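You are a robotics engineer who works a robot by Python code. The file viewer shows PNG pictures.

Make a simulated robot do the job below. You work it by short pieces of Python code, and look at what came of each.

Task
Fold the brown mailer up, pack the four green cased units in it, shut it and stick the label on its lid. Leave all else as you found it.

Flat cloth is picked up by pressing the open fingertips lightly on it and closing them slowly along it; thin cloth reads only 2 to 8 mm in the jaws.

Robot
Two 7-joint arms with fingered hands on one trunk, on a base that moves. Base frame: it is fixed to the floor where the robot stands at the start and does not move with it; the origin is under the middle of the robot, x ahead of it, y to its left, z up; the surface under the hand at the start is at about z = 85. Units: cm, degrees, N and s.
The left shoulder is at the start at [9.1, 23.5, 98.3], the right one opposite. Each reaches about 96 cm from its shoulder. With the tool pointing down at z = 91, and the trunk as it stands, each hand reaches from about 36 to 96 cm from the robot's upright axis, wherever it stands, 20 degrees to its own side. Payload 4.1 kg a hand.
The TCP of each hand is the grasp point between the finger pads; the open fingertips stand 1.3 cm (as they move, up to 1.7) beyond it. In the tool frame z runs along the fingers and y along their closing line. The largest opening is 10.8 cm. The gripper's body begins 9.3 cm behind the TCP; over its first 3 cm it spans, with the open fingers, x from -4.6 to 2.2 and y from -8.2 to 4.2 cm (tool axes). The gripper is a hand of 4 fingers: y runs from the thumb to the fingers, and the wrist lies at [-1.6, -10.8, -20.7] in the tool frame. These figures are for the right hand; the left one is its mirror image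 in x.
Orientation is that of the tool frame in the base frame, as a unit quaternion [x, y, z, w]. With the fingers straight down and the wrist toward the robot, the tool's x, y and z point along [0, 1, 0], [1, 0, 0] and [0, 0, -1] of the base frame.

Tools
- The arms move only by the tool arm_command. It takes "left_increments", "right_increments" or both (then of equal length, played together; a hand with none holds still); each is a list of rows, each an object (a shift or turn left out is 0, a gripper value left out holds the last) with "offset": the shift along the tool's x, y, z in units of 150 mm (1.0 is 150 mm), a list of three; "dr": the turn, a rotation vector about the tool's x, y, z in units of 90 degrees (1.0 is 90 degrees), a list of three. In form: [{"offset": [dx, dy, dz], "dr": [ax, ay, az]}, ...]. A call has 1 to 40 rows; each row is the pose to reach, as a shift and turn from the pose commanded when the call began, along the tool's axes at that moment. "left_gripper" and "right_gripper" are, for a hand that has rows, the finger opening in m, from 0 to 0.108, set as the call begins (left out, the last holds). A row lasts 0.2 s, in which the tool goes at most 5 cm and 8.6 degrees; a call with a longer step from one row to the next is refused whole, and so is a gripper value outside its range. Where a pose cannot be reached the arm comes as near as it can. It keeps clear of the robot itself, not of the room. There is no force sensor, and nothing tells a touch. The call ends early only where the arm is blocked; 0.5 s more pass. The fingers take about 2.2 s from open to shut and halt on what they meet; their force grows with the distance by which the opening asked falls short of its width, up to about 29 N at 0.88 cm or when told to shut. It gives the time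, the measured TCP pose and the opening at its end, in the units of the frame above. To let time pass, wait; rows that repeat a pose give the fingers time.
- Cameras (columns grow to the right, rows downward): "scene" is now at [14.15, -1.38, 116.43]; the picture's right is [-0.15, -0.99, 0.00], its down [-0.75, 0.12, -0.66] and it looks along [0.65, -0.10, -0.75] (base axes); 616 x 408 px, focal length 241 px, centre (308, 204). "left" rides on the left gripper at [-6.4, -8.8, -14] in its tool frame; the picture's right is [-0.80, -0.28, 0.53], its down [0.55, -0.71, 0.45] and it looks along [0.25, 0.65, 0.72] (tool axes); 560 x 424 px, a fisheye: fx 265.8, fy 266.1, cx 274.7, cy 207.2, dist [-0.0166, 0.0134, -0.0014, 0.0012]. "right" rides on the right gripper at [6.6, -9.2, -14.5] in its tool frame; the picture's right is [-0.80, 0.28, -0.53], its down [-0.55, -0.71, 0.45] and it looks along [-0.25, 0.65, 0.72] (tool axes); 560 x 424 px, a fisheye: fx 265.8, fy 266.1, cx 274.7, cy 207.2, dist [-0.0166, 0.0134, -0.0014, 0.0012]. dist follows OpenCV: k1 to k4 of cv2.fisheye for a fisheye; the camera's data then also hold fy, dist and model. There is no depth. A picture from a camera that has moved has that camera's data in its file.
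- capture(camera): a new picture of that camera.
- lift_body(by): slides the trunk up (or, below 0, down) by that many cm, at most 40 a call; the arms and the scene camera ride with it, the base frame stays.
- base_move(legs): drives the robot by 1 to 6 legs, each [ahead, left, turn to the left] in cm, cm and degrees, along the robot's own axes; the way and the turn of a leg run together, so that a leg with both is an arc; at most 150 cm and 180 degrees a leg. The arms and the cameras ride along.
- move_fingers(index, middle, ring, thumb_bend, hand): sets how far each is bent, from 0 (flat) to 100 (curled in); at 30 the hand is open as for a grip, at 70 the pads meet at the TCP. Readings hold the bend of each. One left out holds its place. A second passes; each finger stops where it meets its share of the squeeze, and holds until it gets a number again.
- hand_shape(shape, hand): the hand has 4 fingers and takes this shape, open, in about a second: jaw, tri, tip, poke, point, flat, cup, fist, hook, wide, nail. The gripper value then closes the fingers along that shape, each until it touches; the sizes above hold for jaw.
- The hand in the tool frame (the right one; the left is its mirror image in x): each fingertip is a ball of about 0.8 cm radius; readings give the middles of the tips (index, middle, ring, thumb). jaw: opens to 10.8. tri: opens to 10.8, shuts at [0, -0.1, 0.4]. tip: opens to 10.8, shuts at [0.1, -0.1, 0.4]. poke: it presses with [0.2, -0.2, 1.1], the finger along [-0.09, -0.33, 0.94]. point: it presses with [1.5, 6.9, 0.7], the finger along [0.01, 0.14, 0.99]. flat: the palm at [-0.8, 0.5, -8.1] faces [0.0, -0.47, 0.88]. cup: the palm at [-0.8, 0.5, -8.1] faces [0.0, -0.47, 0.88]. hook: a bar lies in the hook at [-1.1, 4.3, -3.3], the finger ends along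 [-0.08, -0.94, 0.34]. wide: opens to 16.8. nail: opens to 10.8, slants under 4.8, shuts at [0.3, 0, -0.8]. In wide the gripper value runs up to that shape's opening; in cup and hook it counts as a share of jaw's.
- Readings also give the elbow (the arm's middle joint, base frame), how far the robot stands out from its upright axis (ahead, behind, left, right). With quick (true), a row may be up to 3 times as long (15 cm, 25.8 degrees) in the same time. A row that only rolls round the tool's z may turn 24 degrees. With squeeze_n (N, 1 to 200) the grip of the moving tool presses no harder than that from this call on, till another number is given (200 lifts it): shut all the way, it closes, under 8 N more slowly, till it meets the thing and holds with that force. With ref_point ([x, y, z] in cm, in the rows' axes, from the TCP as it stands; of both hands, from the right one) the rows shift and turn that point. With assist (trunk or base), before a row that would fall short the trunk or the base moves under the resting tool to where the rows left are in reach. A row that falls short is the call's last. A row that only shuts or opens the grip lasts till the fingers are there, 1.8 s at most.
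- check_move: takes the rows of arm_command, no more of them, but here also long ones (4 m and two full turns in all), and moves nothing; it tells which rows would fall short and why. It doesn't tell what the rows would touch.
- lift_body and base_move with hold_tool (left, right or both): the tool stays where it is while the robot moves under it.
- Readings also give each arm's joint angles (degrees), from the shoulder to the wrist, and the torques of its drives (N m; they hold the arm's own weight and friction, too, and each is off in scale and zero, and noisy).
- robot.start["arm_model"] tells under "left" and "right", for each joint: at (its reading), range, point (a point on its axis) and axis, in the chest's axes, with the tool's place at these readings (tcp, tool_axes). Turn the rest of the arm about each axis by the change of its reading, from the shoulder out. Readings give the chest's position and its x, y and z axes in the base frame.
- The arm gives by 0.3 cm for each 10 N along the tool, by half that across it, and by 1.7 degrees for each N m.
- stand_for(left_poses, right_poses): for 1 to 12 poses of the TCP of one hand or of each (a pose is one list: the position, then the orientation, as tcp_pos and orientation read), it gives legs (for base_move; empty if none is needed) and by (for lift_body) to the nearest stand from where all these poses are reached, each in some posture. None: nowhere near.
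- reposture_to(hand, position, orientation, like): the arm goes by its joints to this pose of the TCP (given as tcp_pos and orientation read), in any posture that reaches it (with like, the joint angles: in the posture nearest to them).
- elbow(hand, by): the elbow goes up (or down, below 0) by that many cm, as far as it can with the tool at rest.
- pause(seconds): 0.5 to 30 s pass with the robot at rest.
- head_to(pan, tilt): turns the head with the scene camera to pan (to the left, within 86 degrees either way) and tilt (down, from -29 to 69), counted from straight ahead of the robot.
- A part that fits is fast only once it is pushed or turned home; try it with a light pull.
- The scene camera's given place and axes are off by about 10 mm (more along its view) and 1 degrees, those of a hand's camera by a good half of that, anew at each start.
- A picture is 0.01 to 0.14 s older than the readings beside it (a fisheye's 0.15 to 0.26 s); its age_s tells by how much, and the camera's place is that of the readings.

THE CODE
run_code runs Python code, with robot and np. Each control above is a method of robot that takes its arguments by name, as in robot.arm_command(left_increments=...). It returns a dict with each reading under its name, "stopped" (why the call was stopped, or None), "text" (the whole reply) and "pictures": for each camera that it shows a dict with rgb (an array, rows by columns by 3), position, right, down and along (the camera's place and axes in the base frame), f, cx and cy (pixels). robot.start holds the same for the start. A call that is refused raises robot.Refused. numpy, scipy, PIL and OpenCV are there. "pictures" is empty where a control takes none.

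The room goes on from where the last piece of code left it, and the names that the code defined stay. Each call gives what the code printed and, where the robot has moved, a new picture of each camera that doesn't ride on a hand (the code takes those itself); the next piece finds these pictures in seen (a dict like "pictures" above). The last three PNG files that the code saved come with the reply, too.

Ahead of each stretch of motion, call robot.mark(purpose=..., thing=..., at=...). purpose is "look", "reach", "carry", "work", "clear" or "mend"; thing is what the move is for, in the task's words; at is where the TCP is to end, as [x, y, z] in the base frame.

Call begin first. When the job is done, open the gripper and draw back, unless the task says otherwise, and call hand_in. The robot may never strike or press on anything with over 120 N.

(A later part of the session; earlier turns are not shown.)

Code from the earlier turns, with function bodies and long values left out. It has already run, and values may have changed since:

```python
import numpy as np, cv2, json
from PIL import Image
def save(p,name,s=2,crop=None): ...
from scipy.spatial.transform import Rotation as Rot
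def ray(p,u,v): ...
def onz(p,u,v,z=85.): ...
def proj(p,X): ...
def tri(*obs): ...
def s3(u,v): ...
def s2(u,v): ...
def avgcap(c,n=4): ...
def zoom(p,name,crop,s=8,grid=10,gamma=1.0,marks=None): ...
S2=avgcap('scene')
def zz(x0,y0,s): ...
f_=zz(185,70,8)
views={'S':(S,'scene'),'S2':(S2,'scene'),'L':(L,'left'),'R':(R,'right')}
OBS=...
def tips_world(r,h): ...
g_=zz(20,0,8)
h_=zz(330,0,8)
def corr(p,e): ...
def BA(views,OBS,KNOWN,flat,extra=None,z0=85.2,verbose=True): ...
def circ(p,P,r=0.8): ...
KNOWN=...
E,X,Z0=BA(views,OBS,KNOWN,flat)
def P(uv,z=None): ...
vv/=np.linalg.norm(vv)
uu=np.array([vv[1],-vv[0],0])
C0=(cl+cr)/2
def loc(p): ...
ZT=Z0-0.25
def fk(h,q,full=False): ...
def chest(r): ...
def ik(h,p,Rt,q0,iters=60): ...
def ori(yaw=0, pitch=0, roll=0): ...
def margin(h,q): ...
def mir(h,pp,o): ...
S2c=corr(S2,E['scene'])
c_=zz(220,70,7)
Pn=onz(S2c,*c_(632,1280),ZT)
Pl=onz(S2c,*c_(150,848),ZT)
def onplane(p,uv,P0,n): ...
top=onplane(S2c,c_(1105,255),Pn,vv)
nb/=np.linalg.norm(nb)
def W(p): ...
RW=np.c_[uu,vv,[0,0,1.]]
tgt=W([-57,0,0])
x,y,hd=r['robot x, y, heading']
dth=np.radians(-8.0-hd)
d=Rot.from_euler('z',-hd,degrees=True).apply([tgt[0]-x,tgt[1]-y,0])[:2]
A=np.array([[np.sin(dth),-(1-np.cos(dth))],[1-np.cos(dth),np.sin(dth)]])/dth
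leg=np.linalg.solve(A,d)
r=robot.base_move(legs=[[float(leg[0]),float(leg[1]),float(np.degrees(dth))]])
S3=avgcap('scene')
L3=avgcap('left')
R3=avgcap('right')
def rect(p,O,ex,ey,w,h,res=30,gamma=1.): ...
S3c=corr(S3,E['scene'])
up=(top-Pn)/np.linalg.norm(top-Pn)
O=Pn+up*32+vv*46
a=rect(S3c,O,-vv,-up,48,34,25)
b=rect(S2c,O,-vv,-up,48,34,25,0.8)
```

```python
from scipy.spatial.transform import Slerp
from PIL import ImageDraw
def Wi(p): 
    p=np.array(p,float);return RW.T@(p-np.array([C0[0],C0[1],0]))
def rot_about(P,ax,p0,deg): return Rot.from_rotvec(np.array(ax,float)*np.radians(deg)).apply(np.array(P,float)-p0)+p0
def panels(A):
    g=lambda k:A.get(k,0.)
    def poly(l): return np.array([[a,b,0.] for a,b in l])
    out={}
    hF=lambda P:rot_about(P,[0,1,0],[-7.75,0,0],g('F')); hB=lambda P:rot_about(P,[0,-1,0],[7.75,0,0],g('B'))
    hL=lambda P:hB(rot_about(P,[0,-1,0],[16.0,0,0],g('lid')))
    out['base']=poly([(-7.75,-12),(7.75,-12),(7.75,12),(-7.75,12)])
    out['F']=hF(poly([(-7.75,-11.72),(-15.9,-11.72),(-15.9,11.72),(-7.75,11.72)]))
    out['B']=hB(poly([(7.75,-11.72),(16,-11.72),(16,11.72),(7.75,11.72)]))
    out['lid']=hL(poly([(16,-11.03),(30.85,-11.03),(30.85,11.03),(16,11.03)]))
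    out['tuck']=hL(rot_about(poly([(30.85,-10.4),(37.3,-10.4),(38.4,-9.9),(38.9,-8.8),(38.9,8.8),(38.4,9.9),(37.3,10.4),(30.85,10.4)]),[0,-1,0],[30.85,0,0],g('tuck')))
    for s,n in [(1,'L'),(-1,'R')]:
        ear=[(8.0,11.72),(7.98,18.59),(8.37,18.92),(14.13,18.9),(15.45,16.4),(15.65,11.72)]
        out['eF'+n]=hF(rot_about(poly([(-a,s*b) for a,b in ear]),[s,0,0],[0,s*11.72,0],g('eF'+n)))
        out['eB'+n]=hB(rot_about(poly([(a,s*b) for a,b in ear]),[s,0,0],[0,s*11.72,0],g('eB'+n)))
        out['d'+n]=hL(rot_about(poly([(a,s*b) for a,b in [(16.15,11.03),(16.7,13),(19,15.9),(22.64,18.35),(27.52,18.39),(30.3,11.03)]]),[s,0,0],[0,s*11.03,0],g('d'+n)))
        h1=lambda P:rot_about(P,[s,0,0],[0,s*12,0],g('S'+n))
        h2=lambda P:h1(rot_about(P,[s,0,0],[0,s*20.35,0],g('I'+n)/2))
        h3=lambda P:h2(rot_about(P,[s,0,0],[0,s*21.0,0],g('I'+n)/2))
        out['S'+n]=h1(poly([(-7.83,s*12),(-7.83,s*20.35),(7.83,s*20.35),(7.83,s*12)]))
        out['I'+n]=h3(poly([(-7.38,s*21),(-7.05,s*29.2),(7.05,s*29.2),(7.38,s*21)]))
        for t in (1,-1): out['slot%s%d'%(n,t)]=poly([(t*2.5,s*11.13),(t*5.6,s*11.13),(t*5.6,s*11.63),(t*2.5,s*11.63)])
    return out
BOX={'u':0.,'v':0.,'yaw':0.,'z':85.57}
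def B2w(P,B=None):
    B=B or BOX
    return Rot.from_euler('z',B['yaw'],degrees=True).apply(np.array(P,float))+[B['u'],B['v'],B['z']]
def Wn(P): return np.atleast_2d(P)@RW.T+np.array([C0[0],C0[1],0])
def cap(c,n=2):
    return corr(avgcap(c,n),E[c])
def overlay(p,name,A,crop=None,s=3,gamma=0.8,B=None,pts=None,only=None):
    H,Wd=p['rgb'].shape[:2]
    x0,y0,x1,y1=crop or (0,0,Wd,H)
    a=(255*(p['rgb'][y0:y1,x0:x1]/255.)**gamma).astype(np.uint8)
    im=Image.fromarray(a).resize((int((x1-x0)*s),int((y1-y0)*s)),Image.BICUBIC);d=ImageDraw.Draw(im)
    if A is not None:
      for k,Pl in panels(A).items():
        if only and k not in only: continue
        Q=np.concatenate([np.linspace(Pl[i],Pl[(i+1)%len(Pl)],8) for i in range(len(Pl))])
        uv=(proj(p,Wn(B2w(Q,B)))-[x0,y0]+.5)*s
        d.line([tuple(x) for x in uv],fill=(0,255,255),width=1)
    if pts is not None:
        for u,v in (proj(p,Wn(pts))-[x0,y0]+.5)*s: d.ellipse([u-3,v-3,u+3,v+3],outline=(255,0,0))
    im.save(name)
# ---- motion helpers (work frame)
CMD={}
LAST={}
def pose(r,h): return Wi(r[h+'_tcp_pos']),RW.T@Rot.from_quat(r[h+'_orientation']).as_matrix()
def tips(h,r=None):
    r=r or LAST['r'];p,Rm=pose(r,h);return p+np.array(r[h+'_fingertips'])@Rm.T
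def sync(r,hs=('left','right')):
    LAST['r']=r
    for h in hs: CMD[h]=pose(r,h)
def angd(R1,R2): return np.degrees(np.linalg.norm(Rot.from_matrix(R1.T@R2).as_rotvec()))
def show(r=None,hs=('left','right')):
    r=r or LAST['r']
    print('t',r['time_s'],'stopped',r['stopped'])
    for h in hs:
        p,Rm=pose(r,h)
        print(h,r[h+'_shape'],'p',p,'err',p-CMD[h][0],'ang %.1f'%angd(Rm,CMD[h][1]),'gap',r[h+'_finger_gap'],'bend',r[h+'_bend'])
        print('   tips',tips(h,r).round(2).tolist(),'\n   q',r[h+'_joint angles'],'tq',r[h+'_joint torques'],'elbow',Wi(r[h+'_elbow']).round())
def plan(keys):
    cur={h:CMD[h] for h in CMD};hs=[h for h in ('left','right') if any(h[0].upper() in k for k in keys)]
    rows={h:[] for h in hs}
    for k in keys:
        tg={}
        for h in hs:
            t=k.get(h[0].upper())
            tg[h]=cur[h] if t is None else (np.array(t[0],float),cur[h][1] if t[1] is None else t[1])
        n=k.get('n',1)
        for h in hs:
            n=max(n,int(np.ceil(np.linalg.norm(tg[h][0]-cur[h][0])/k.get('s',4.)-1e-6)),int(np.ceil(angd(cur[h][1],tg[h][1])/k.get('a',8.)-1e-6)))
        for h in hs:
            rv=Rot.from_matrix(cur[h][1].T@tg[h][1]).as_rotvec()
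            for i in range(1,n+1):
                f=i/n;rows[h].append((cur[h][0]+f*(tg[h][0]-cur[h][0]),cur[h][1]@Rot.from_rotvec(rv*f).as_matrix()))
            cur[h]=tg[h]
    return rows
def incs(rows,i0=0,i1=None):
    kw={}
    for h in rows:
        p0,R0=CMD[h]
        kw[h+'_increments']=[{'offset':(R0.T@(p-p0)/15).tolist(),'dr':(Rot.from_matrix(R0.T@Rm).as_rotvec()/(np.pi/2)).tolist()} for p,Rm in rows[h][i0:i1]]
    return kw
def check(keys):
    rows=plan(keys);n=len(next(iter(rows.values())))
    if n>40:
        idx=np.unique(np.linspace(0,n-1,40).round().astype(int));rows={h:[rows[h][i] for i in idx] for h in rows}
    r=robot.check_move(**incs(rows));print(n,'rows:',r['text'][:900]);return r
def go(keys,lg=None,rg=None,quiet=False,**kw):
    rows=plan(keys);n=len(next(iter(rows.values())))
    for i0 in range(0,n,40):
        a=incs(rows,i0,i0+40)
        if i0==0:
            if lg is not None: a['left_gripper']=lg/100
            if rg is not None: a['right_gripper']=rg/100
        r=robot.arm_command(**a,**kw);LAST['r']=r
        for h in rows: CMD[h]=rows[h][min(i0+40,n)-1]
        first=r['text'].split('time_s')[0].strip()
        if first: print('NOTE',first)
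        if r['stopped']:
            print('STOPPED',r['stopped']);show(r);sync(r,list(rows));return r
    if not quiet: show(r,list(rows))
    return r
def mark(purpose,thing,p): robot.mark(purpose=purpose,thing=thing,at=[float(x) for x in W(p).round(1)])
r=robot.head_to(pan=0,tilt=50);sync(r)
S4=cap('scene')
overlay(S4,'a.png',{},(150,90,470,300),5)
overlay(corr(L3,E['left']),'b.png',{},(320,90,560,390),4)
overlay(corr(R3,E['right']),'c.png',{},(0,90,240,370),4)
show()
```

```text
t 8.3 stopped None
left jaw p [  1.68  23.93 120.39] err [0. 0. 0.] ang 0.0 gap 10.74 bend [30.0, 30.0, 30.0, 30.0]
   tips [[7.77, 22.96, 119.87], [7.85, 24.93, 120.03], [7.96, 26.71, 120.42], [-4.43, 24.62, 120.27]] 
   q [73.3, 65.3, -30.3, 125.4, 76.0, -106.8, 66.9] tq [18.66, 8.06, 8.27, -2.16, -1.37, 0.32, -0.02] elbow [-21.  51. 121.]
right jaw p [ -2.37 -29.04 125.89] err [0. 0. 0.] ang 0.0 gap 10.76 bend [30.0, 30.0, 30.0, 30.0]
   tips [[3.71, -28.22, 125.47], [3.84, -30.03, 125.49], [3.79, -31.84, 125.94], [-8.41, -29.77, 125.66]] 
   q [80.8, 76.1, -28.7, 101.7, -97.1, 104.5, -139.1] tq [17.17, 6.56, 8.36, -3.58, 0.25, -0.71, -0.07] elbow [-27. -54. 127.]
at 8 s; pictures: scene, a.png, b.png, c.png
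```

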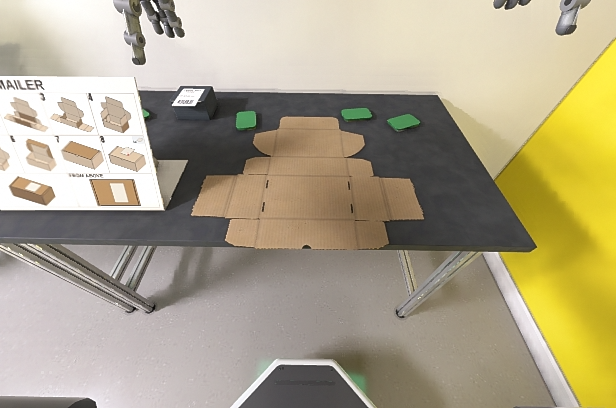

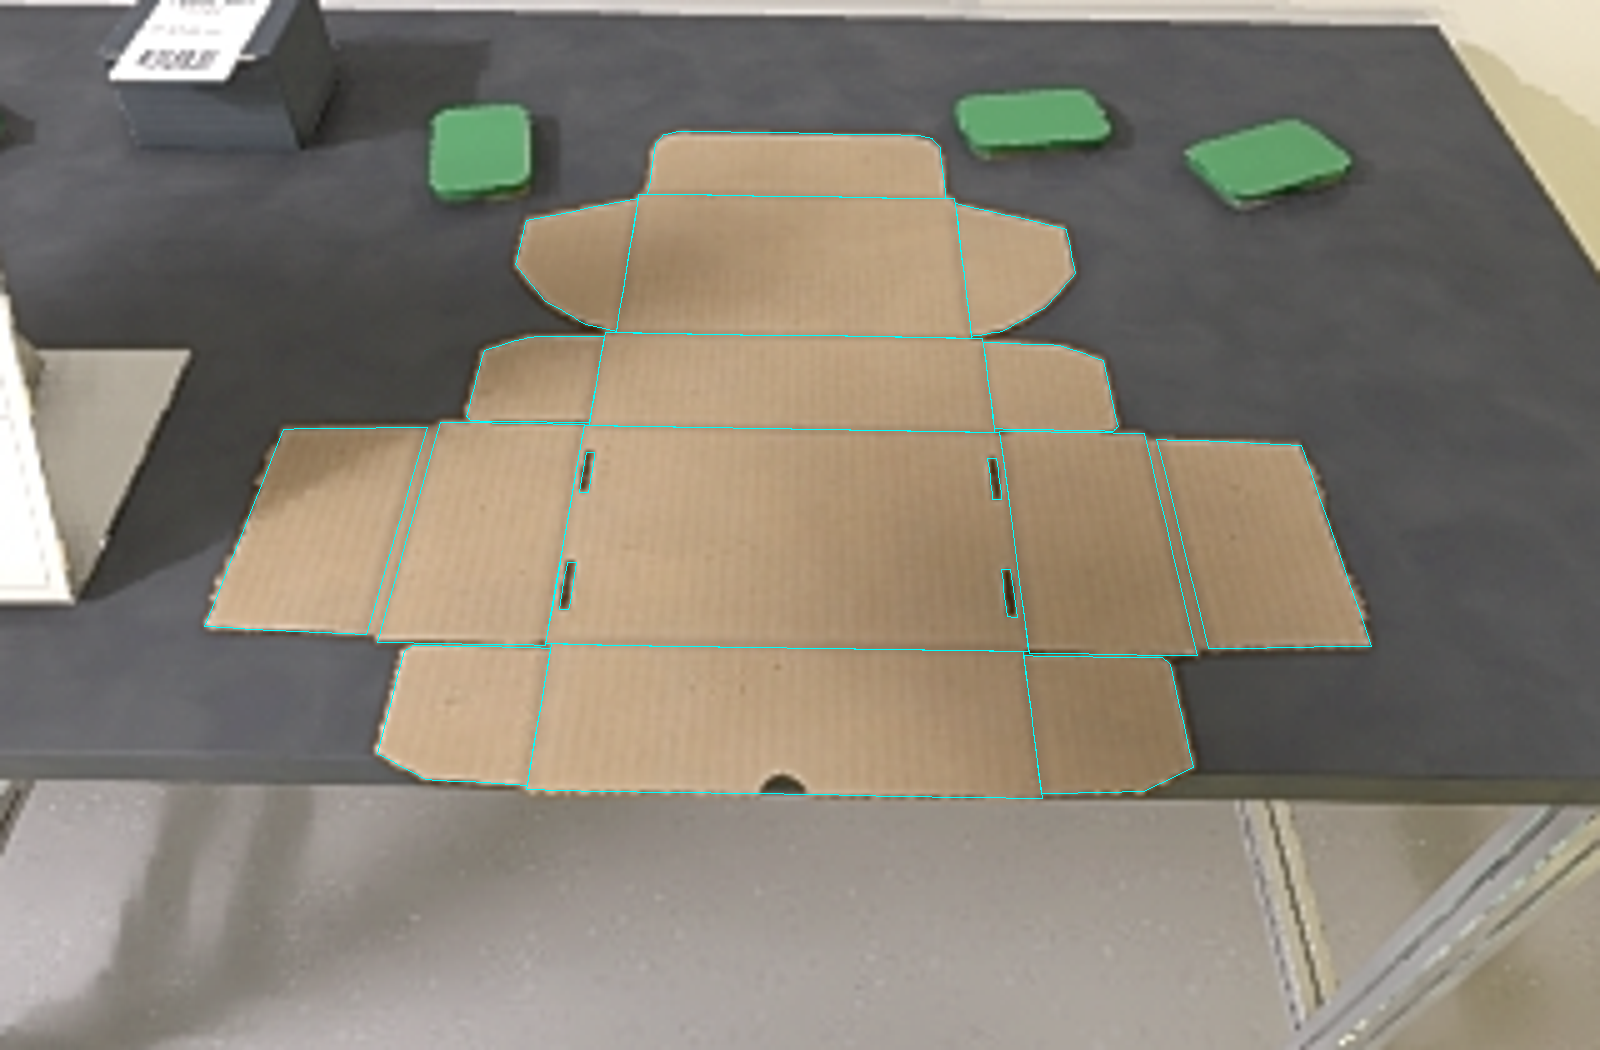

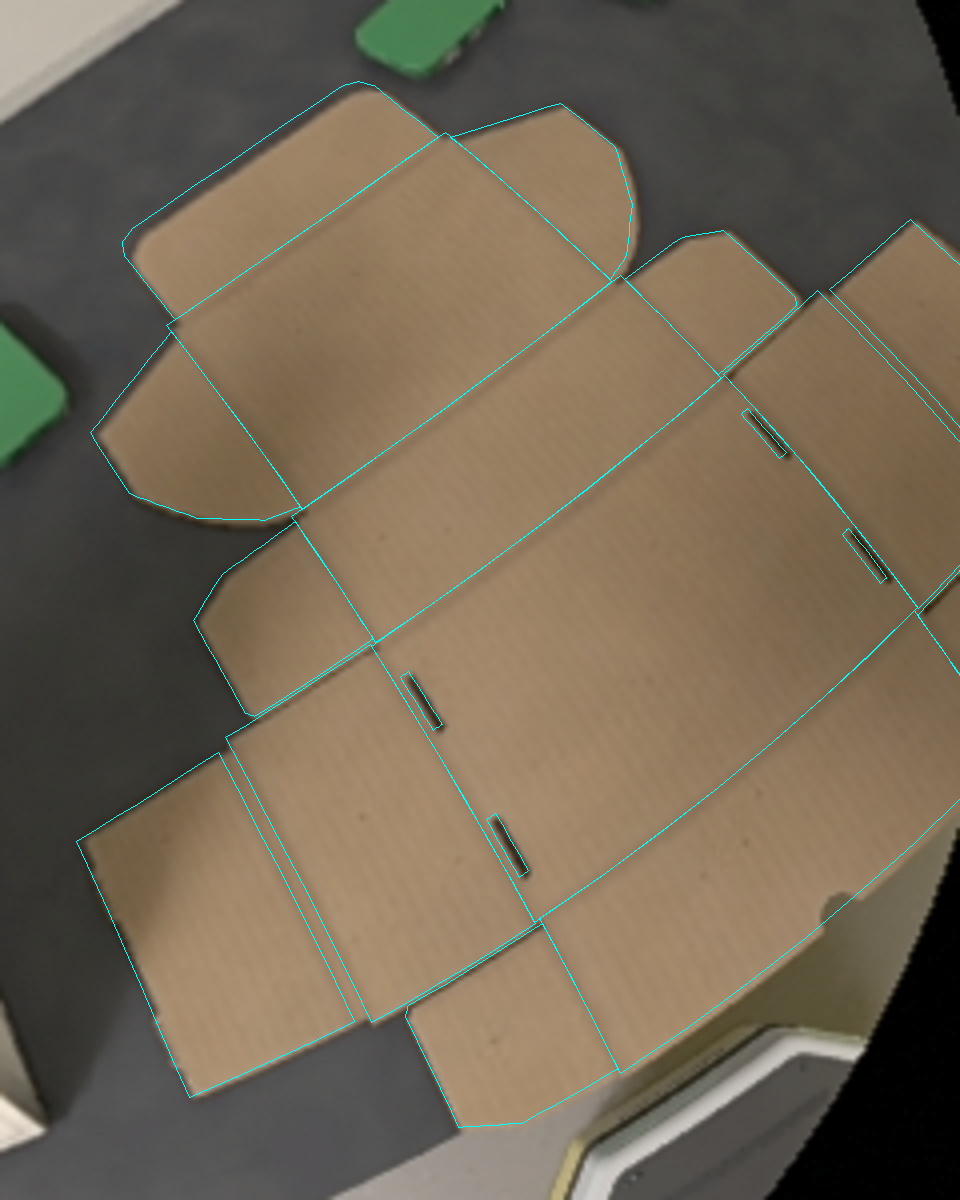

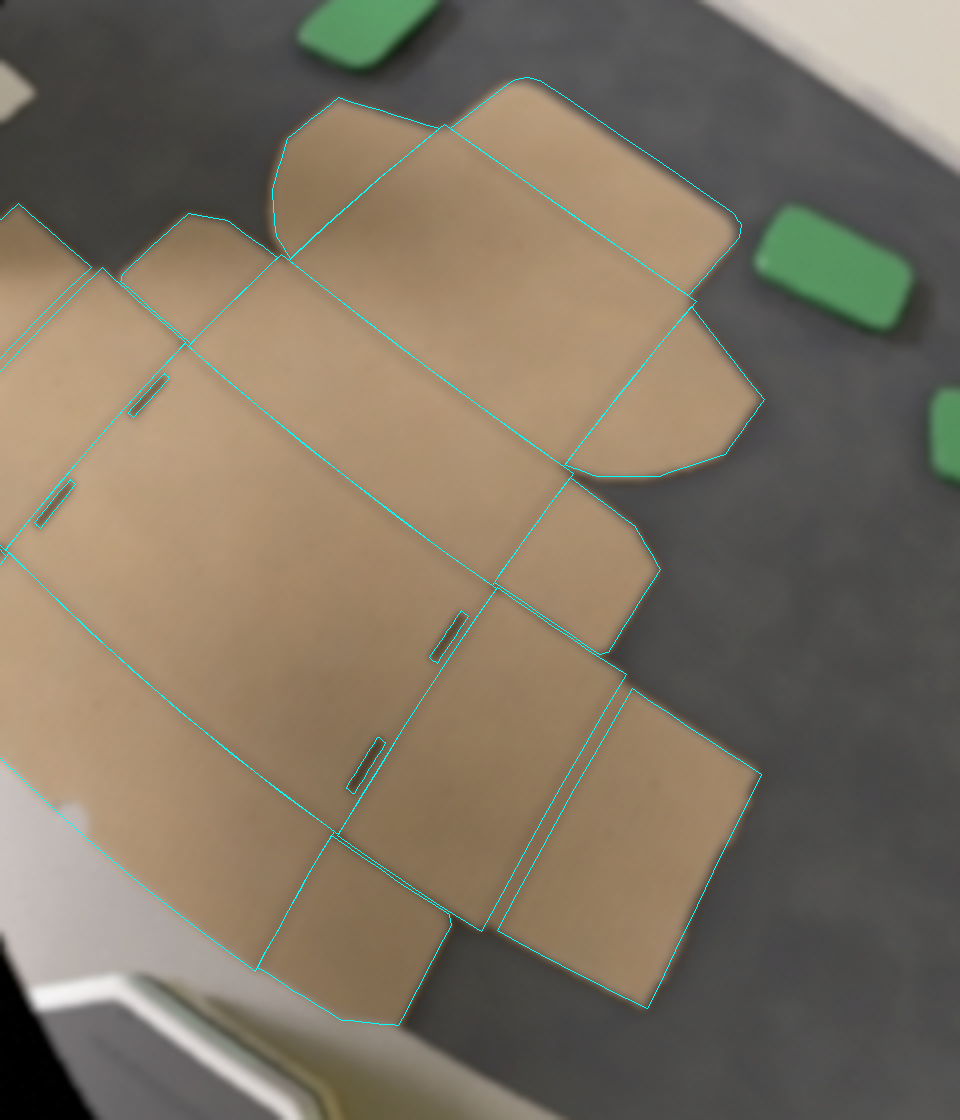

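```python
S4raw=avgcap('scene',3)
views.update({'S4':(S4raw,'scene'),'L3':(L3,'left'),'R3':(R3,'right')})
s4=zz(150,90,5);l3=zz(320,90,4);r3=zz(0,90,4)
add={'slotLBf':{'S4':s4(589,452),'L3':l3(408,679),'R3':r3(164,378)},'slotLBn':{'S4':s4(584,491),'L3':l3(440,730),'R3':r3(131,416)},
'slotLFf':{'S4':s4(571,562),'L3':l3(496,820),'R3':r3(70,484)},'slotLFn':{'S4':s4(564,609),'L3':l3(526,878),'R3':r3(38,526)},
'slotRBf':{'S4':s4(993,458),'L3':l3(750,413),'R3':r3(463,614)},'slotRBn':{'S4':s4(997,498),'L3':l3(787,457),'R3':r3(432,659)},
'innerLB':{'S4':s4(284,429),'L3':l3(85,842)},'innerLF':{'S4':s4(205,626),'L3':l3(194,1097)},'innerRB':{'S4':s4(1301,446),'R3':r3(758,775)},
'dustL2':{'S4':s4(527,220),'L3':l3(99,435),'R3':r3(339,100)},'dustR2':{'S4':s4(1066,229),'L3':l3(565,107),'R3':r3(761,400)},'earFL':{'S4':s4(377,750),'L3':l3(461,1130)},
'dustLe':{'S4':s4(616,332),'L3':l3(304,514)},'slitBL':{'S4':s4(588,424),'L3':l3(377,644)}}
for k,v in add.items(): OBS[k].update(v)
E,X,Z0=BA(views,OBS,KNOWN,list(OBS))
for n in ['slotLFn','slotLBf','slotRBf','innerLB','innerRB','dustL2','dustR2']: print(n,Wi(X[n]))
cp,cR=chest(LAST['r'])
def ikw(h,p,Rm,sd=None,r=None):
    cp,cR=chest(r or LAST['r'])
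    q,e1,e2=ik(h,cR.T@(W(p)-cp),cR.T@RW@Rm,sd if sd is not None else [55,50,-55,115,70,-70,20],80)
    pj=fk(h,q,True)[2]
    return q,e1,e2,np.array([Wi(cp+cR@x) for x in pj])
for yaw in [20,35,50]:
  for pit in [0,15]:
    for v0 in [-4,4]:
        Rm=ori(yaw,pit);p=np.array([-16.5,v0,84])-Rm@[-1,11.4,-2.1]
        q,e1,e2,pj=ikw('right',p,Rm);print(yaw,pit,v0,q.round(),round(e1,1),round(e2,1),'elb',pj[3].round(),'wr',pj[5].round())
```

```text
rms 0.5530290309815652 z 85.54339283373976 0.11488853424633334
scene [ 0.4   0.94  1.25 -0.7  -0.15 -0.98] [0.07 0.09 0.05 0.07 0.07 0.04]
left [ 0.12  0.1  -2.16  0.34 -0.48 -0.36] [0.09 0.08 0.13 0.1  0.12 0.1 ]
right [-0.53 -1.    0.58  0.09  0.23  0.11] [0.08 0.1  0.13 0.13 0.12 0.1 ]
slotLFn [-5.54 11.38 85.53]
slotLBf [ 5.65 11.38 85.55]
slotRBf [  5.64 -11.43  85.56]
innerLB [ 7.16 29.11 85.55]
innerRB [  7.11 -29.24  85.55]
dustL2 [27.68 18.3  85.55]
dustR2 [ 27.69 -18.39  85.55]
20 0 -4 [-23.  -5. -53. 143. -30. -98.   2.] 3.9 6.8 elb [-62. -17.  81.] wr [-36. -10. 100.]
20 0 4 [ -15.   -6.  -65.  140.  -36. -101.   16.] 0.0 0.0 elb [-58. -17.  80.] wr [-37.  -4. 103.]
20 15 -4 [-12.  29. -70. 143. -38. -76.  45.] 1.1 1.5 elb [-57. -40.  82.] wr [-41. -13.  95.]
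20 15 4 [-13.  13. -72. 136. -43. -79.  38.] 0.0 0.0 elb [-58. -29.  79.] wr [-41.  -6.  96.]
35 0 -4 [ -5.  26. -55. 143.  -4. -99.  23.] 9.5 14.9 elb [-51. -38.  81.] wr [-31. -15.  96.]
35 0 4 [   1.   12.  -65.  143.  -13. -105.   25.] 3.1 5.3 elb [-48. -29.  79.] wr [-33.  -8. 100.]
35 15 -4 [  4.  51. -77. 143. -27. -65.  56.] 4.1 5.0 elb [-46. -52.  90.] wr [-37. -20.  94.]
35 15 4 [  1.  30. -75. 143. -26. -76.  43.] 0.1 0.1 elb [-48. -40.  82.] wr [-38. -12.  96.]
50 0 -4 [ 26.  65. -78. 143.   9. -68.  49.] 12.4 14.8 elb [-36. -56. 101.] wr [-26. -24.  97.]
50 0 4 [ 26.  41. -75. 143.   9. -87.  46.] 7.5 10.2 elb [-32. -45.  90.] wr [-27. -13.  98.]
50 15 -4 [ 17.  66. -81. 143. -18. -44.  59.] 2.5 2.8 elb [-41. -57. 100.] wr [-32. -25.  95.]
50 15 4 [ 17.  47. -80. 143. -13. -61.  49.] 1.7 2.0 elb [-38. -49.  90.] wr [-32. -16.  95.]
at 8 s; pictures: none, as the robot has not moved
```

```python
q0=LAST['r']['right_joint angles']
for yaw in [15,30,45]:
  for pit in [0,10,20]:
    for v0 in [-4,3]:
        Rm=ori(yaw,pit);p=np.array([-16.5,v0,84])-Rm@[-1,11.4,-2.1]
        q,e1,e2,pj=ikw('right',p,Rm,q0);print(yaw,pit,v0,q.round(),round(e1,1),round(e2,1),'elb',pj[3].round(),'wr',pj[5].round())
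```

```text
15 0 -4 [ 107.    3. -120.  143. -143.   90.  -17.] 3.3 4.6 elb [-12.  -9. 124.] wr [-37.  -9. 101.]
15 0 3 [ 109.    0. -111.  138. -135.   86.  -24.] 0.0 0.0 elb [-13.  -7. 125.] wr [-38.  -3. 103.]
15 10 -4 [ 106.  -14. -128.  143. -145.  103.   -1.] 1.0 1.5 elb [-17.  -0. 119.] wr [-40. -11.  98.]
15 10 3 [ 110.  -13. -118.  136. -138.   96.  -10.] 0.0 0.0 elb [-17.   0. 122.] wr [-41.  -4.  98.]
15 20 -4 [  99.  -22. -136.  139. -145.  114.    5.] 0.1 0.4 elb [-19.   2. 113.] wr [-43. -12.  94.]
15 20 3 [ 105.  -22. -125.  131. -140.  107.   -4.] 0.0 0.0 elb [-20.   4. 117.] wr [-43.  -5.  94.]
30 0 -4 [  74.   43.  -99.  143. -158.   89.  -79.] 8.4 11.6 elb [-13. -40. 113.] wr [-30. -14. 100.]
30 0 3 [  93.   19. -107.  143. -150.   89.  -54.] 1.9 2.6 elb [ -9. -21. 119.] wr [-34.  -8. 102.]
30 10 -4 [  99.    0. -136.  143. -163.  106.  -21.] 6.1 11.8 elb [-12.  -9. 119.] wr [-36. -14.  96.]
30 10 3 [ 104.   -4. -125.  143. -158.   98.  -24.] 1.2 1.7 elb [-13.  -6. 121.] wr [-37.  -9.  98.]
30 20 -4 [ -23.   30.  -24.  143. -163.   56. -171.] 3.1 8.3 elb [-63. -41.  85.] wr [-39. -18.  92.]
30 20 3 [ 102.  -18. -134.  140. -160.  111.  -10.] 0.0 0.0 elb [-18.   1. 116.] wr [-40. -11.  94.]
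45 0 -4 [  40.   61.  -62.  143. -145.   70. -131.] 4.9 6.6 elb [-28. -54. 104.] wr [-29. -20. 101.]
45 0 3 [  60.   45.  -80.  143. -150.   79. -111.] 2.7 3.7 elb [-17. -43. 106.] wr [-30. -13. 102.]
45 10 -4 [  14.   59.  -44.  143. -153.   60. -147.] 4.1 5.1 elb [-40. -55.  97.] wr [-32. -23.  97.]
45 10 3 [  31.   47.  -61.  143. -163.   73. -133.] 3.7 4.8 elb [-30. -48.  94.] wr [-32. -15.  97.]
45 20 -4 [  -2.   56.  -37.  143. -158.   43. -157.] 0.4 0.5 elb [-48. -55.  94.] wr [-35. -24.  94.]
45 20 3 [   0.   41.  -40.  143. -163.   56. -162.] 0.2 0.6 elb [-47. -47.  86.] wr [-35. -17.  94.]
at 8 s; pictures: none, as the robot has not moved
```

```python
for back in [8,12]:
 for yaw in [20,35]:
  for pit in [0,12]:
    for v0 in [-3]:
        Rm=ori(yaw,pit);p=np.array([-17.5+back,v0,84])-Rm@[-1,11.4,-2.1]
        q,e1,e2,pj=ikw('right',p,Rm);print(back,yaw,pit,v0,q.round(),round(e1,1),round(e2,1),'elb',pj[3].round()-[back,0,0],'wr',pj[5].round()-[back,0,0])
 for yaw in [-60,-90]:
    q,e1,e2,pj=ikw('left',[3+back,4,86.8],ori(yaw));print('hold',yaw,q.round(),round(e1,1),round(e2,1),'elb',pj[3].round()-[back,0,0],'wr',pj[5].round()-[back,0,0])
```

```text
8 20 0 -3 [  13.   24.  -63.  143.   -6. -106.   49.] 2.4 4.0 elb [-47. -36.  82.] wr [-37. -10. 101.]
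8 20 12 -3 [  2.  26. -64. 142. -23. -85.  45.] 0.0 0.0 elb [-55. -38.  81.] wr [-41. -12.  98.]
8 35 0 -3 [ 27.  47. -70. 143.  10. -86.  57.] 5.7 7.6 elb [-40. -49.  93.] wr [-33. -16.  99.]
8 35 12 -3 [ 15.  48. -71. 143. -10. -69.  55.] 1.6 1.9 elb [-47. -50.  91.] wr [-38. -18.  97.]
hold -60 [ 60.  40. -60.  98.  68. -58.   6.] 0.0 0.0 elb [-23.  40. 106.] wr [ -1.  14. 107.]
hold -90 [ 64.  36. -55.  85.  93. -67. -37.] 0.0 0.0 elb [-22.  37. 107.] wr [  5.  15. 107.]
12 20 0 -3 [ 34.  39. -75. 143.   7. -98.  73.] 1.4 2.0 elb [-39. -43.  92.] wr [-37. -11. 102.]
12 20 12 -3 [ 10.  30. -63. 139. -16. -85.  51.] 0.0 0.0 elb [-53. -40.  83.] wr [-41. -12.  98.]
12 35 0 -3 [ 35.  51. -73. 143.  15. -79.  61.] 2.1 2.6 elb [-40. -49.  97.] wr [-34. -16. 102.]
12 35 12 -3 [ 19.  48. -67. 141.  -3. -67.  54.] 0.0 0.0 elb [-48. -50.  91.] wr [-38. -18.  98.]
hold -60 [ 63.  36. -58.  88.  72. -57.  -1.] 0.0 0.0 elb [-26.  38. 106.] wr [ -1.  14. 107.]
hold -90 [ 67.  31. -53.  72.  95. -70. -45.] 0.0 0.0 elb [-24.  34. 107.] wr [  5.  15. 107.]
at 8 s; pictures: none, as the robot has not moved
```

```python
RLh=ori(-70,6,22)
pL=np.array([-2,4,90.5]);pR=np.array([27.5,-15,93]);RR=ori(-10,-8,0)
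for h,p,Rm in [('left',pL,RLh),('right',pR,RR),('right',pR-[0,0,7],RR),('right',[-3,-15,104],ori(0,20))]:
    q,e1,e2,pj=ikw(h,p,Rm,LAST['r'][h+'_joint angles']);print(h,q.round(),round(e1,1),round(e2,1),'elb',pj[3].round(),'wr',pj[5].round())
keys=[{'L':([0,10,102],ori(-50,4,14)),'R':([20,-19,106],ori(-6,-5))},{'L':(pL,RLh),'R':(pR,RR),'s':3.5}]
check(keys)
```

```text
left [ 51.  48. -65. 133.  31. -63.  20.] 0.0 0.0 elb [-21.  46. 103.] wr [-12.  14. 109.]
right [  87.   32.  -84.   37.  -97.   61. -143.] 0.0 0.0 elb [-10. -30. 119.] wr [ 20. -15. 115.]
right [  82.   29.  -84.   34.  -98.   55. -143.] 0.0 0.0 elb [-10. -29. 115.] wr [ 20. -15. 108.]
right [  96.   67.  -80.  137. -134.   83.  -82.] 0.0 0.0 elb [-21. -48. 130.] wr [-20. -17. 120.]
13 rows: every row is in reach
left fingertips at the last pose, as now bent (base frame): [[38.8, -5.6, 90.4], [40.5, -5.2, 91.1], [42.0, -4.8, 92.2], [37.6, 6.7, 89.9]]
right fingertips at the last pose, as now bent (base frame): [[70.6, -23.5, 91.9], [70.1, -25.3, 91.9], [69.6, -27.0, 92.2], [58.7, -21.3, 93.8]]
at 8 s; pictures: scene
```

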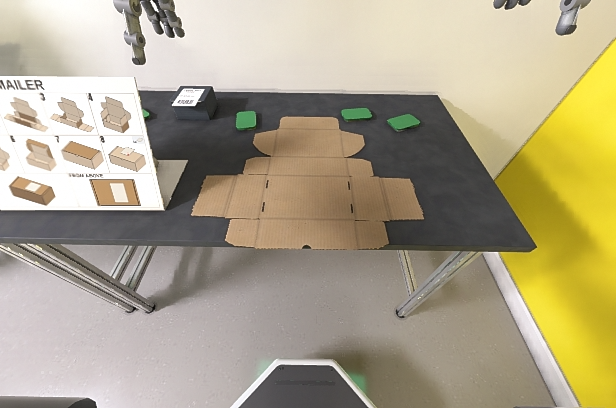

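```python
mark('reach','brown mailer: floor panel and lid flap',pR)
r=robot.hand_shape(shape='nail',hand='right');LAST['r']=r
print(r['right_fingertips'],r['right_finger_gap'])
r=go(keys,lg=6.0,rg=3.5)
print(r['right_fingertips'],r['left_fingertips'])
Ss,Ls,Rs=cap('scene'),cap('left'),cap('right')
overlay(Ss,'a.png',{},(200,30,420,260),6,pts=np.r_[tips('left'),tips('right')])
overlay(Ls,'b.png',{},None,2.5,pts=tips('right'))
overlay(Rs,'c.png',{},(120,100,480,424),4,pts=tips('right'))
```

```text
[[0.19, 5.71, 0.5], [-1.0, -0.37, -4.6], [-2.7, -0.84, -5.7], [-0.74, -6.04, 0.24]] 10.38
t 13.1 stopped None
left jaw p [-2.    4.33 90.5 ] err [-0.    0.33  0.  ] ang 0.1 gap 6.0 bend [48.0, 48.0, 48.0, 48.0]
   tips [[-1.18, 0.5, 90.22], [0.27, 1.12, 90.86], [1.69, 1.57, 92.0], [-2.81, 8.09, 89.96]] 
   q [47.5, 46.7, -60.0, 134.4, 32.4, -66.1, 16.8] tq [18.13, 7.0, 8.23, 3.01, -1.28, 0.59, 0.0] elbow [-22.  46. 101.]
right nail p [ 27.35 -14.77  93.19] err [-0.15  0.23  0.19] ang 0.2 gap 3.37 bend [64.0, 93.0, 95.0, 27.0]
   tips [[29.91, -15.11, 93.5], [27.52, -15.75, 98.28], [26.99, -17.41, 99.27], [24.93, -14.48, 94.34]] 
   q [78.6, 30.7, -53.7, 42.1, -123.7, 71.8, -144.5] tq [29.41, 8.03, 7.61, 0.99, 0.7, -0.63, -0.14] elbow [-11. -31. 115.]
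[[0.1, 2.51, -0.66], [-0.95, -0.36, -5.09], [-2.68, -0.73, -6.03], [-0.14, -2.57, -0.81]] [[-0.75, 3.84, 0.43], [0.95, 3.81, 0.42], [2.75, 3.99, -0.06], [0.43, -3.84, 0.33]]
at 13 s; pictures: scene, a.png, b.png, c.png
```

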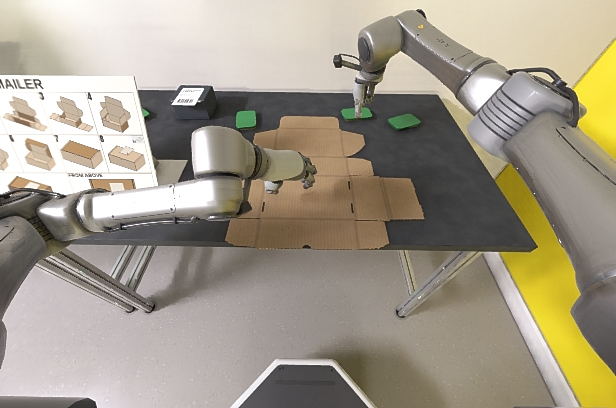

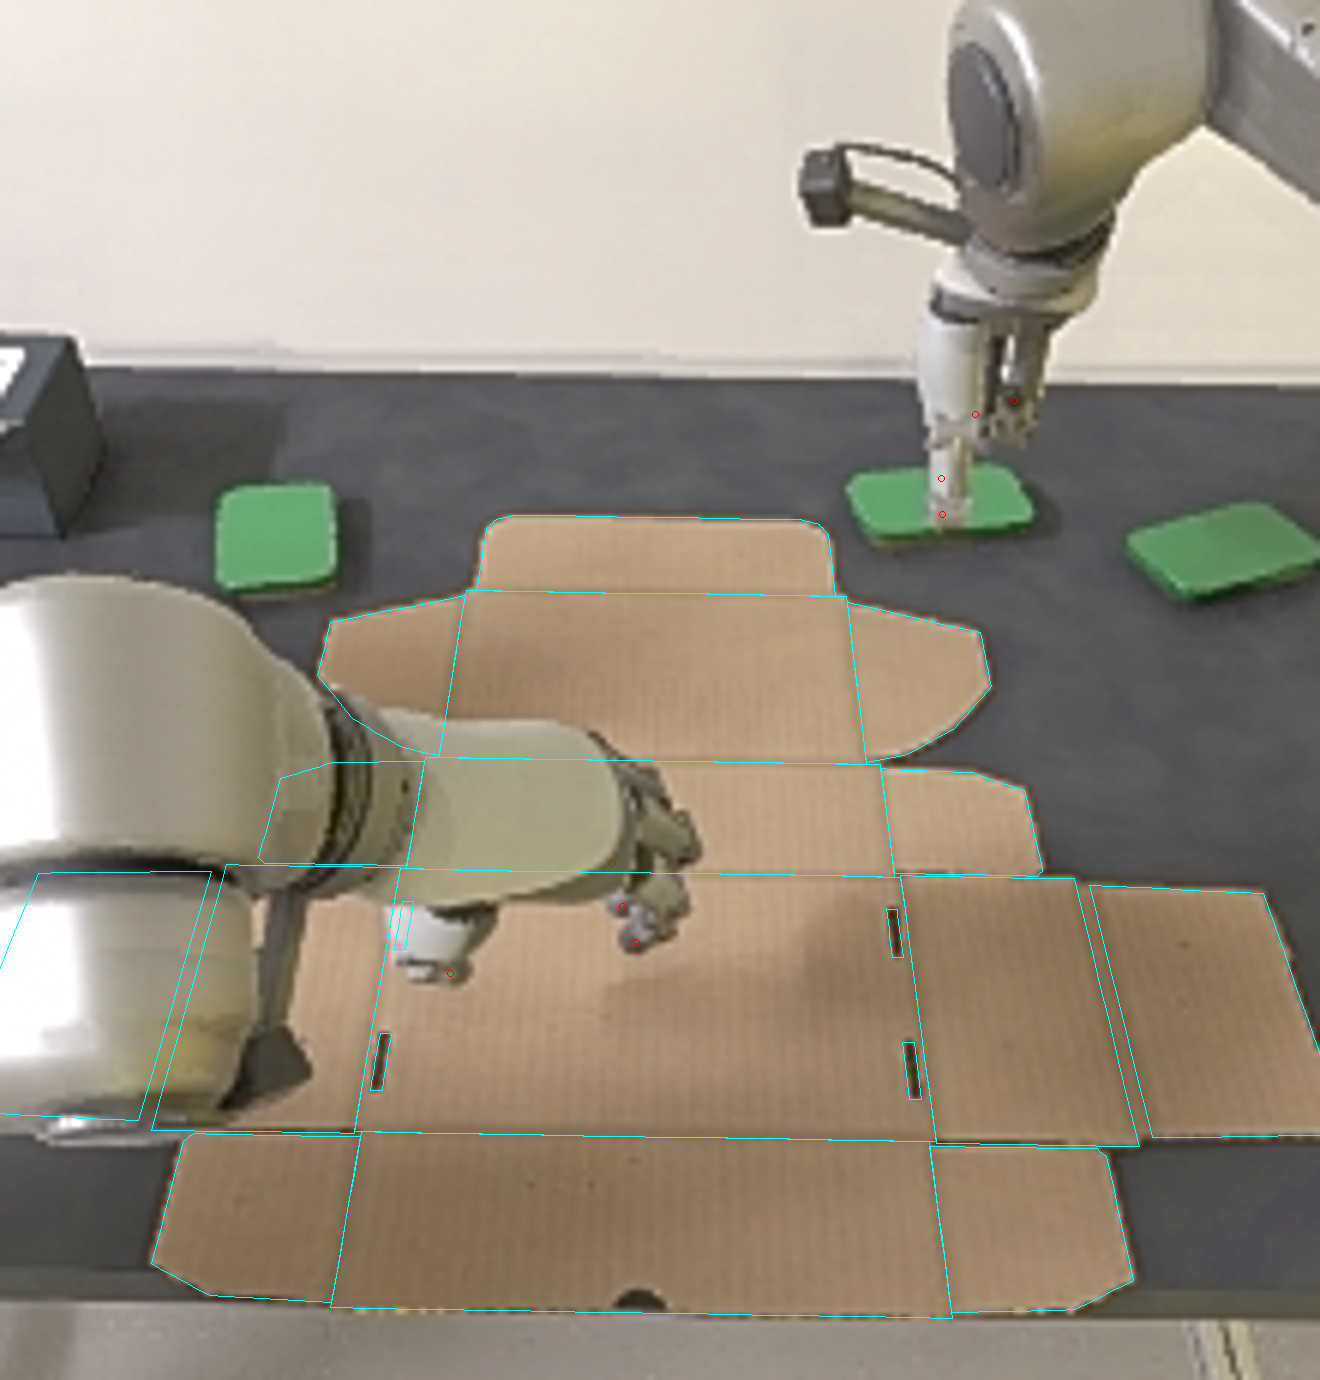

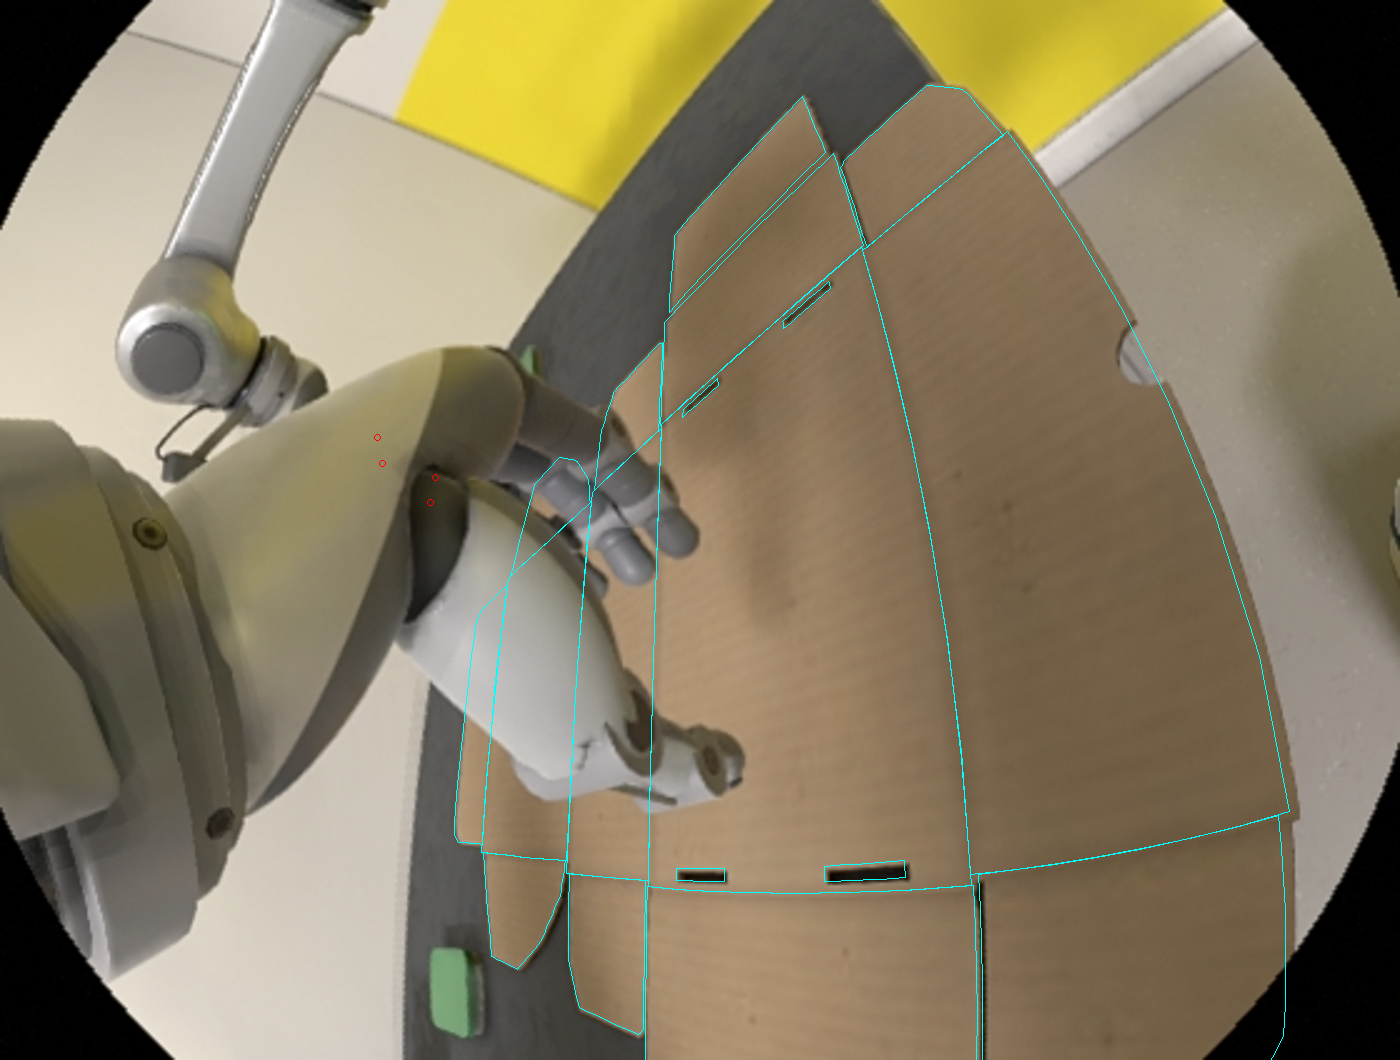

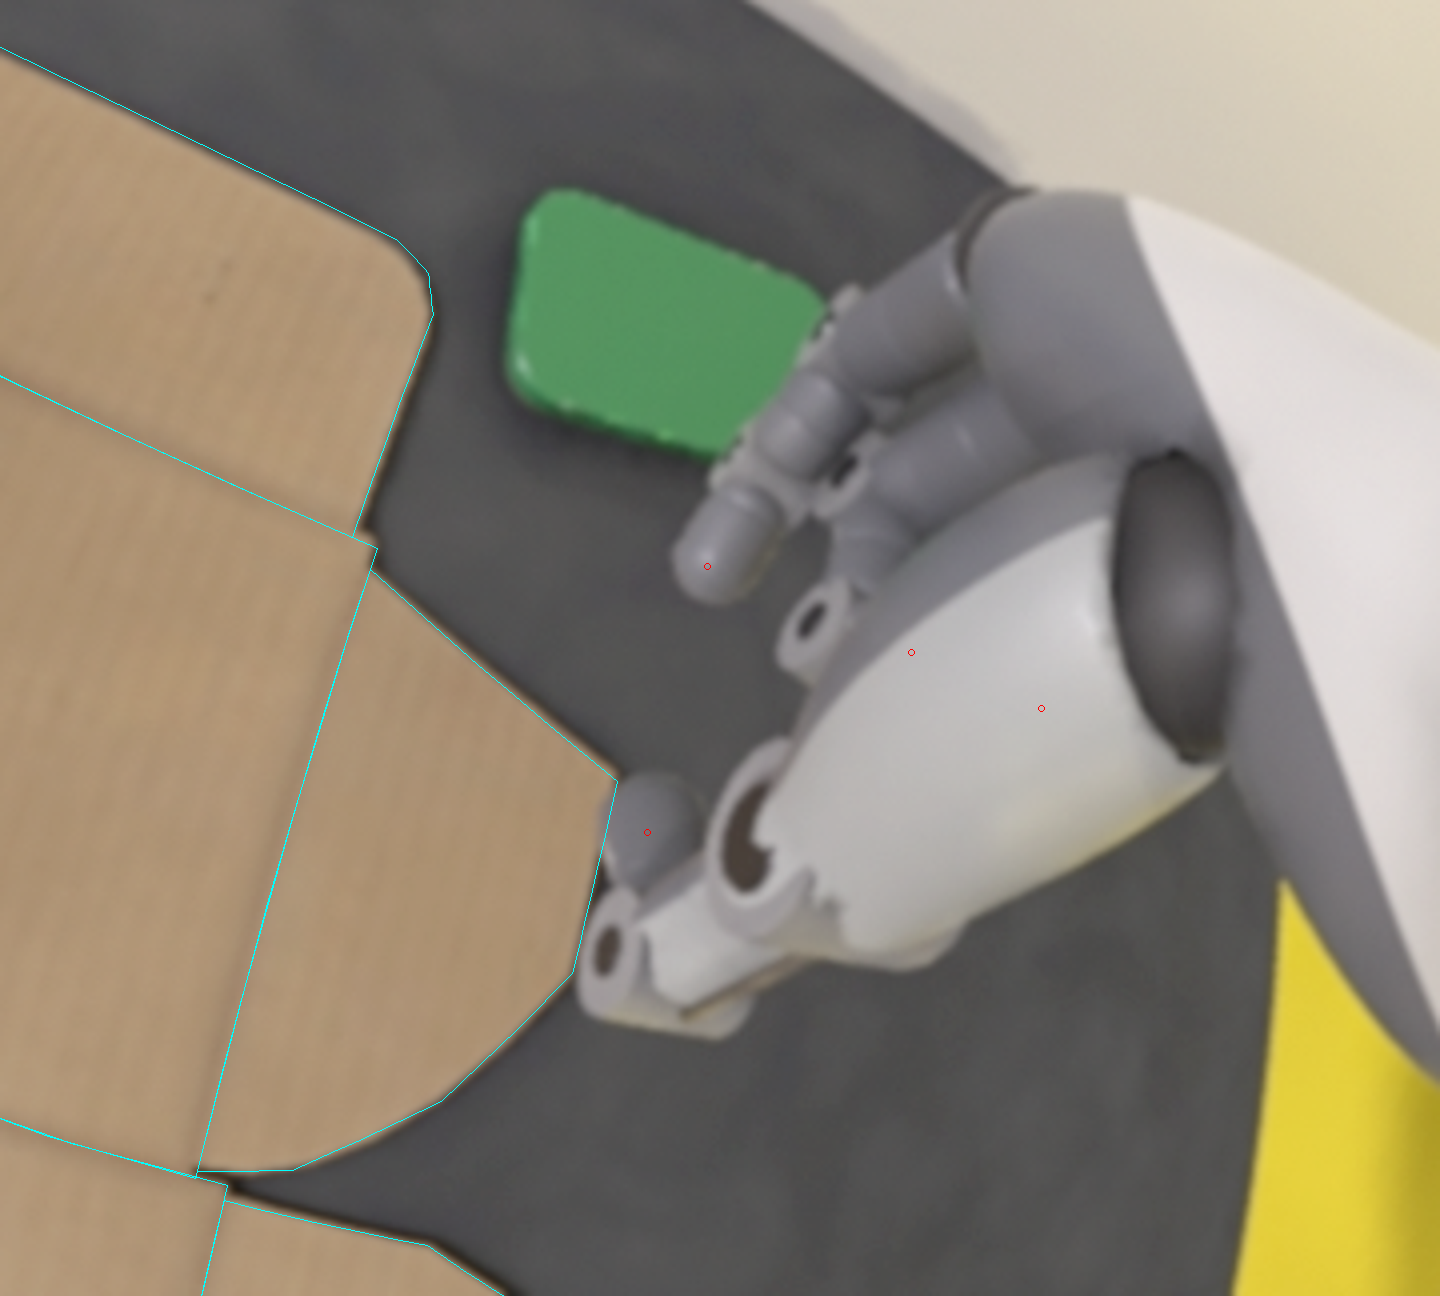

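```python
rr=zz(120,100,4)
print([Wi(onz(Rs,*rr(*p),z)) for p,z in [((372,568),85.55),((617,780),85.55),((540,402),87.4),((720,452),87.4)]])
def at_tip(p,Rm,t): return (np.array(p,float)-Rm@np.array(t,float),Rm)
RLh=ori(-70,4,22);RR=ori(-15,-4,0)
tL=np.array(LAST['r']['left_fingertips']);tRi=np.array(LAST['r']['right_fingertips'][0])
print((tL@RLh.T))
hl=lambda z:(np.array([-2,4,z-(tL[[0,3]]@RLh.T)[:,2].mean()]),RLh)
mark('reach','brown mailer: floor panel and lid flap',[28,-14,85.6])
r=go([{'L':hl(87.2),'R':at_tip([30.6,-15.1,87.6],RR,tRi),'s':2.5},{'L':hl(86.3),'R':at_tip([30.6,-15.1,86.6],RR,tRi),'s':0.5},{'n':1}])
print(r['right_fingertips'],r['left_fingertips'])
```

```text
[array([ 30.36, -11.07,  85.55]), array([ 27.55, -18.38,  85.55]), array([ 35.19, -13.27,  87.4 ]), array([ 36.19, -18.38,  87.4 ])]
[[ 0.82 -3.83 -0.41]
 [ 2.28 -3.22  0.23]
 [ 3.71 -2.8   1.36]
 [-0.82  3.77 -0.41]]
t 14.7 stopped None
left jaw p [-2.01  4.28 86.66] err [-0.01  0.28 -0.05] ang 0.2 gap 6.0 bend [48.0, 48.0, 48.0, 48.0]
   tips [[-1.18, 0.46, 86.23], [0.27, 1.06, 86.88], [1.71, 1.47, 88.0], [-2.83, 8.05, 86.26]] 
   q [45.1, 44.6, -63.0, 131.2, 28.6, -65.3, 15.3] tq [16.66, 6.63, 7.85, 3.35, -1.08, 0.38, 0.18] elbow [-23.  45.  99.]
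right nail p [ 28.22 -14.39  86.22] err [0.11 0.15 0.1 ] ang 0.2 gap 3.37 bend [64.0, 93.0, 95.0, 27.0]
   tips [[30.7, -14.96, 86.7], [27.97, -15.3, 91.32], [27.22, -16.89, 92.29], [25.76, -13.87, 87.21]] 
   q [73.8, 27.4, -54.4, 41.1, -131.9, 65.6, -135.7] tq [29.39, 7.53, 7.5, 1.7, 0.62, -0.64, -0.14] elbow [-11. -30. 111.]
[[0.1, 2.51, -0.66], [-0.95, -0.36, -5.09], [-2.68, -0.73, -6.03], [-0.14, -2.57, -0.81]] [[-0.75, 3.84, 0.43], [0.95, 3.81, 0.42], [2.75, 3.99, -0.06], [0.43, -3.84, 0.33]]
at 15 s; pictures: scene
```

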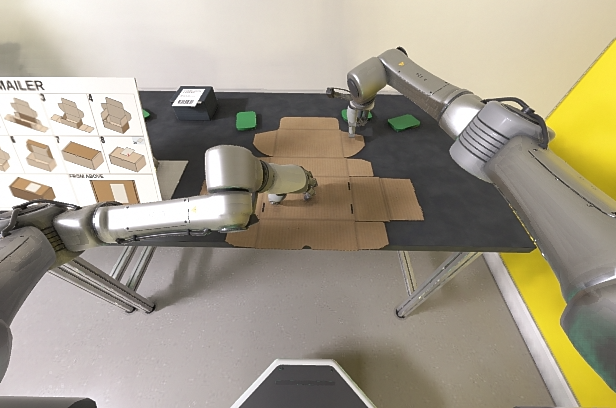

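```python
def brief(h,r=None):
    r=r or LAST['r'];p,Rm=pose(r,h)
    print(h,'err',p-CMD[h][0],'ang %.2f'%angd(Rm,CMD[h][1]),'idx',tips(h,r)[0],'th',tips(h,r)[3],'ft',r[h+'_fingertips'][0],r[h+'_fingertips'][3],'tq',r[h+'_joint torques'])
for zl,zr in [(86.05,86.3),(85.85,86.05)]:
    r=go([{'L':hl(zl),'R':at_tip([30.5,-15.1,zr],RR,tRi)}],quiet=True)
    brief('left');brief('right')
```

```text
left err [-0.04  0.28  0.23] ang 0.53 idx [-1.21  0.46 86.25] th [-2.85  8.05 86.31] ft [-0.75, 3.84, 0.43] [0.43, -3.84, 0.33] tq [14.15, 6.16, 5.54, 2.33, -0.23, 0.04, 0.19]
right err [-0.01  0.06  0.22] ang 0.19 idx [ 30.48 -15.04  86.52] th [ 25.54 -13.95  87.03] ft [0.1, 2.51, -0.66] [-0.14, -2.57, -0.81] tq [28.58, 7.77, 7.42, 1.28, 0.6, -0.66, -0.11]
left err [-0.03  0.23  0.4 ] ang 0.67 idx [-1.35  0.53 86.2 ] th [-2.84  8.   86.29] ft [-0.83, 3.68, 0.39] [0.43, -3.84, 0.33] tq [12.03, 6.87, 4.34, 2.44, 0.38, 0.1, 0.21]
right err [-0.11  0.    0.1 ] ang 0.21 idx [ 30.39 -15.11  86.15] th [ 25.45 -14.01  86.66] ft [0.1, 2.51, -0.66] [-0.14, -2.57, -0.81] tq [28.99, 8.24, 7.49, 1.94, 0.62, -0.66, -0.09]
at 16 s; pictures: scene
```

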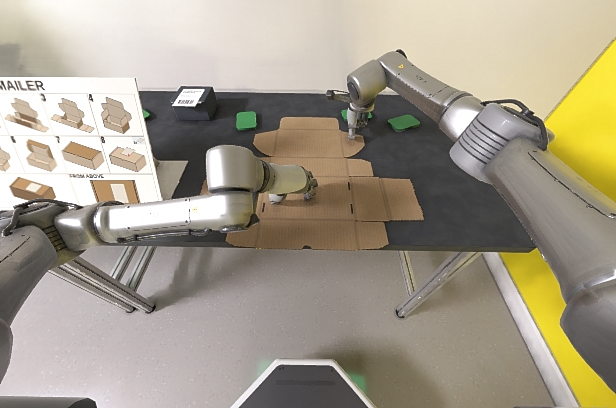

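```python
for zr in [85.85,85.68]:
    r=go([{'R':at_tip([30.5,-15.1,zr],RR,tRi)}],quiet=True)
    brief('right')
    if r['right_joint torques'][0]<27: break
```

```text
right err [-0.   -0.16  0.13] ang 0.10 idx [ 30.49 -15.26  85.98] th [ 25.55 -14.18  86.49] ft [0.1, 2.51, -0.66] [-0.14, -2.57, -0.81] tq [28.69, 8.17, 7.41, 1.82, 0.55, -0.54, -0.08]
right err [-0.    0.05  0.21] ang 0.10 idx [ 30.5  -15.06  85.89] th [ 25.55 -13.97  86.4 ] ft [0.1, 2.51, -0.66] [-0.14, -2.57, -0.81] tq [28.59, 8.15, 7.02, 1.9, 0.56, -0.47, -0.07]
at 17 s; pictures: scene
```

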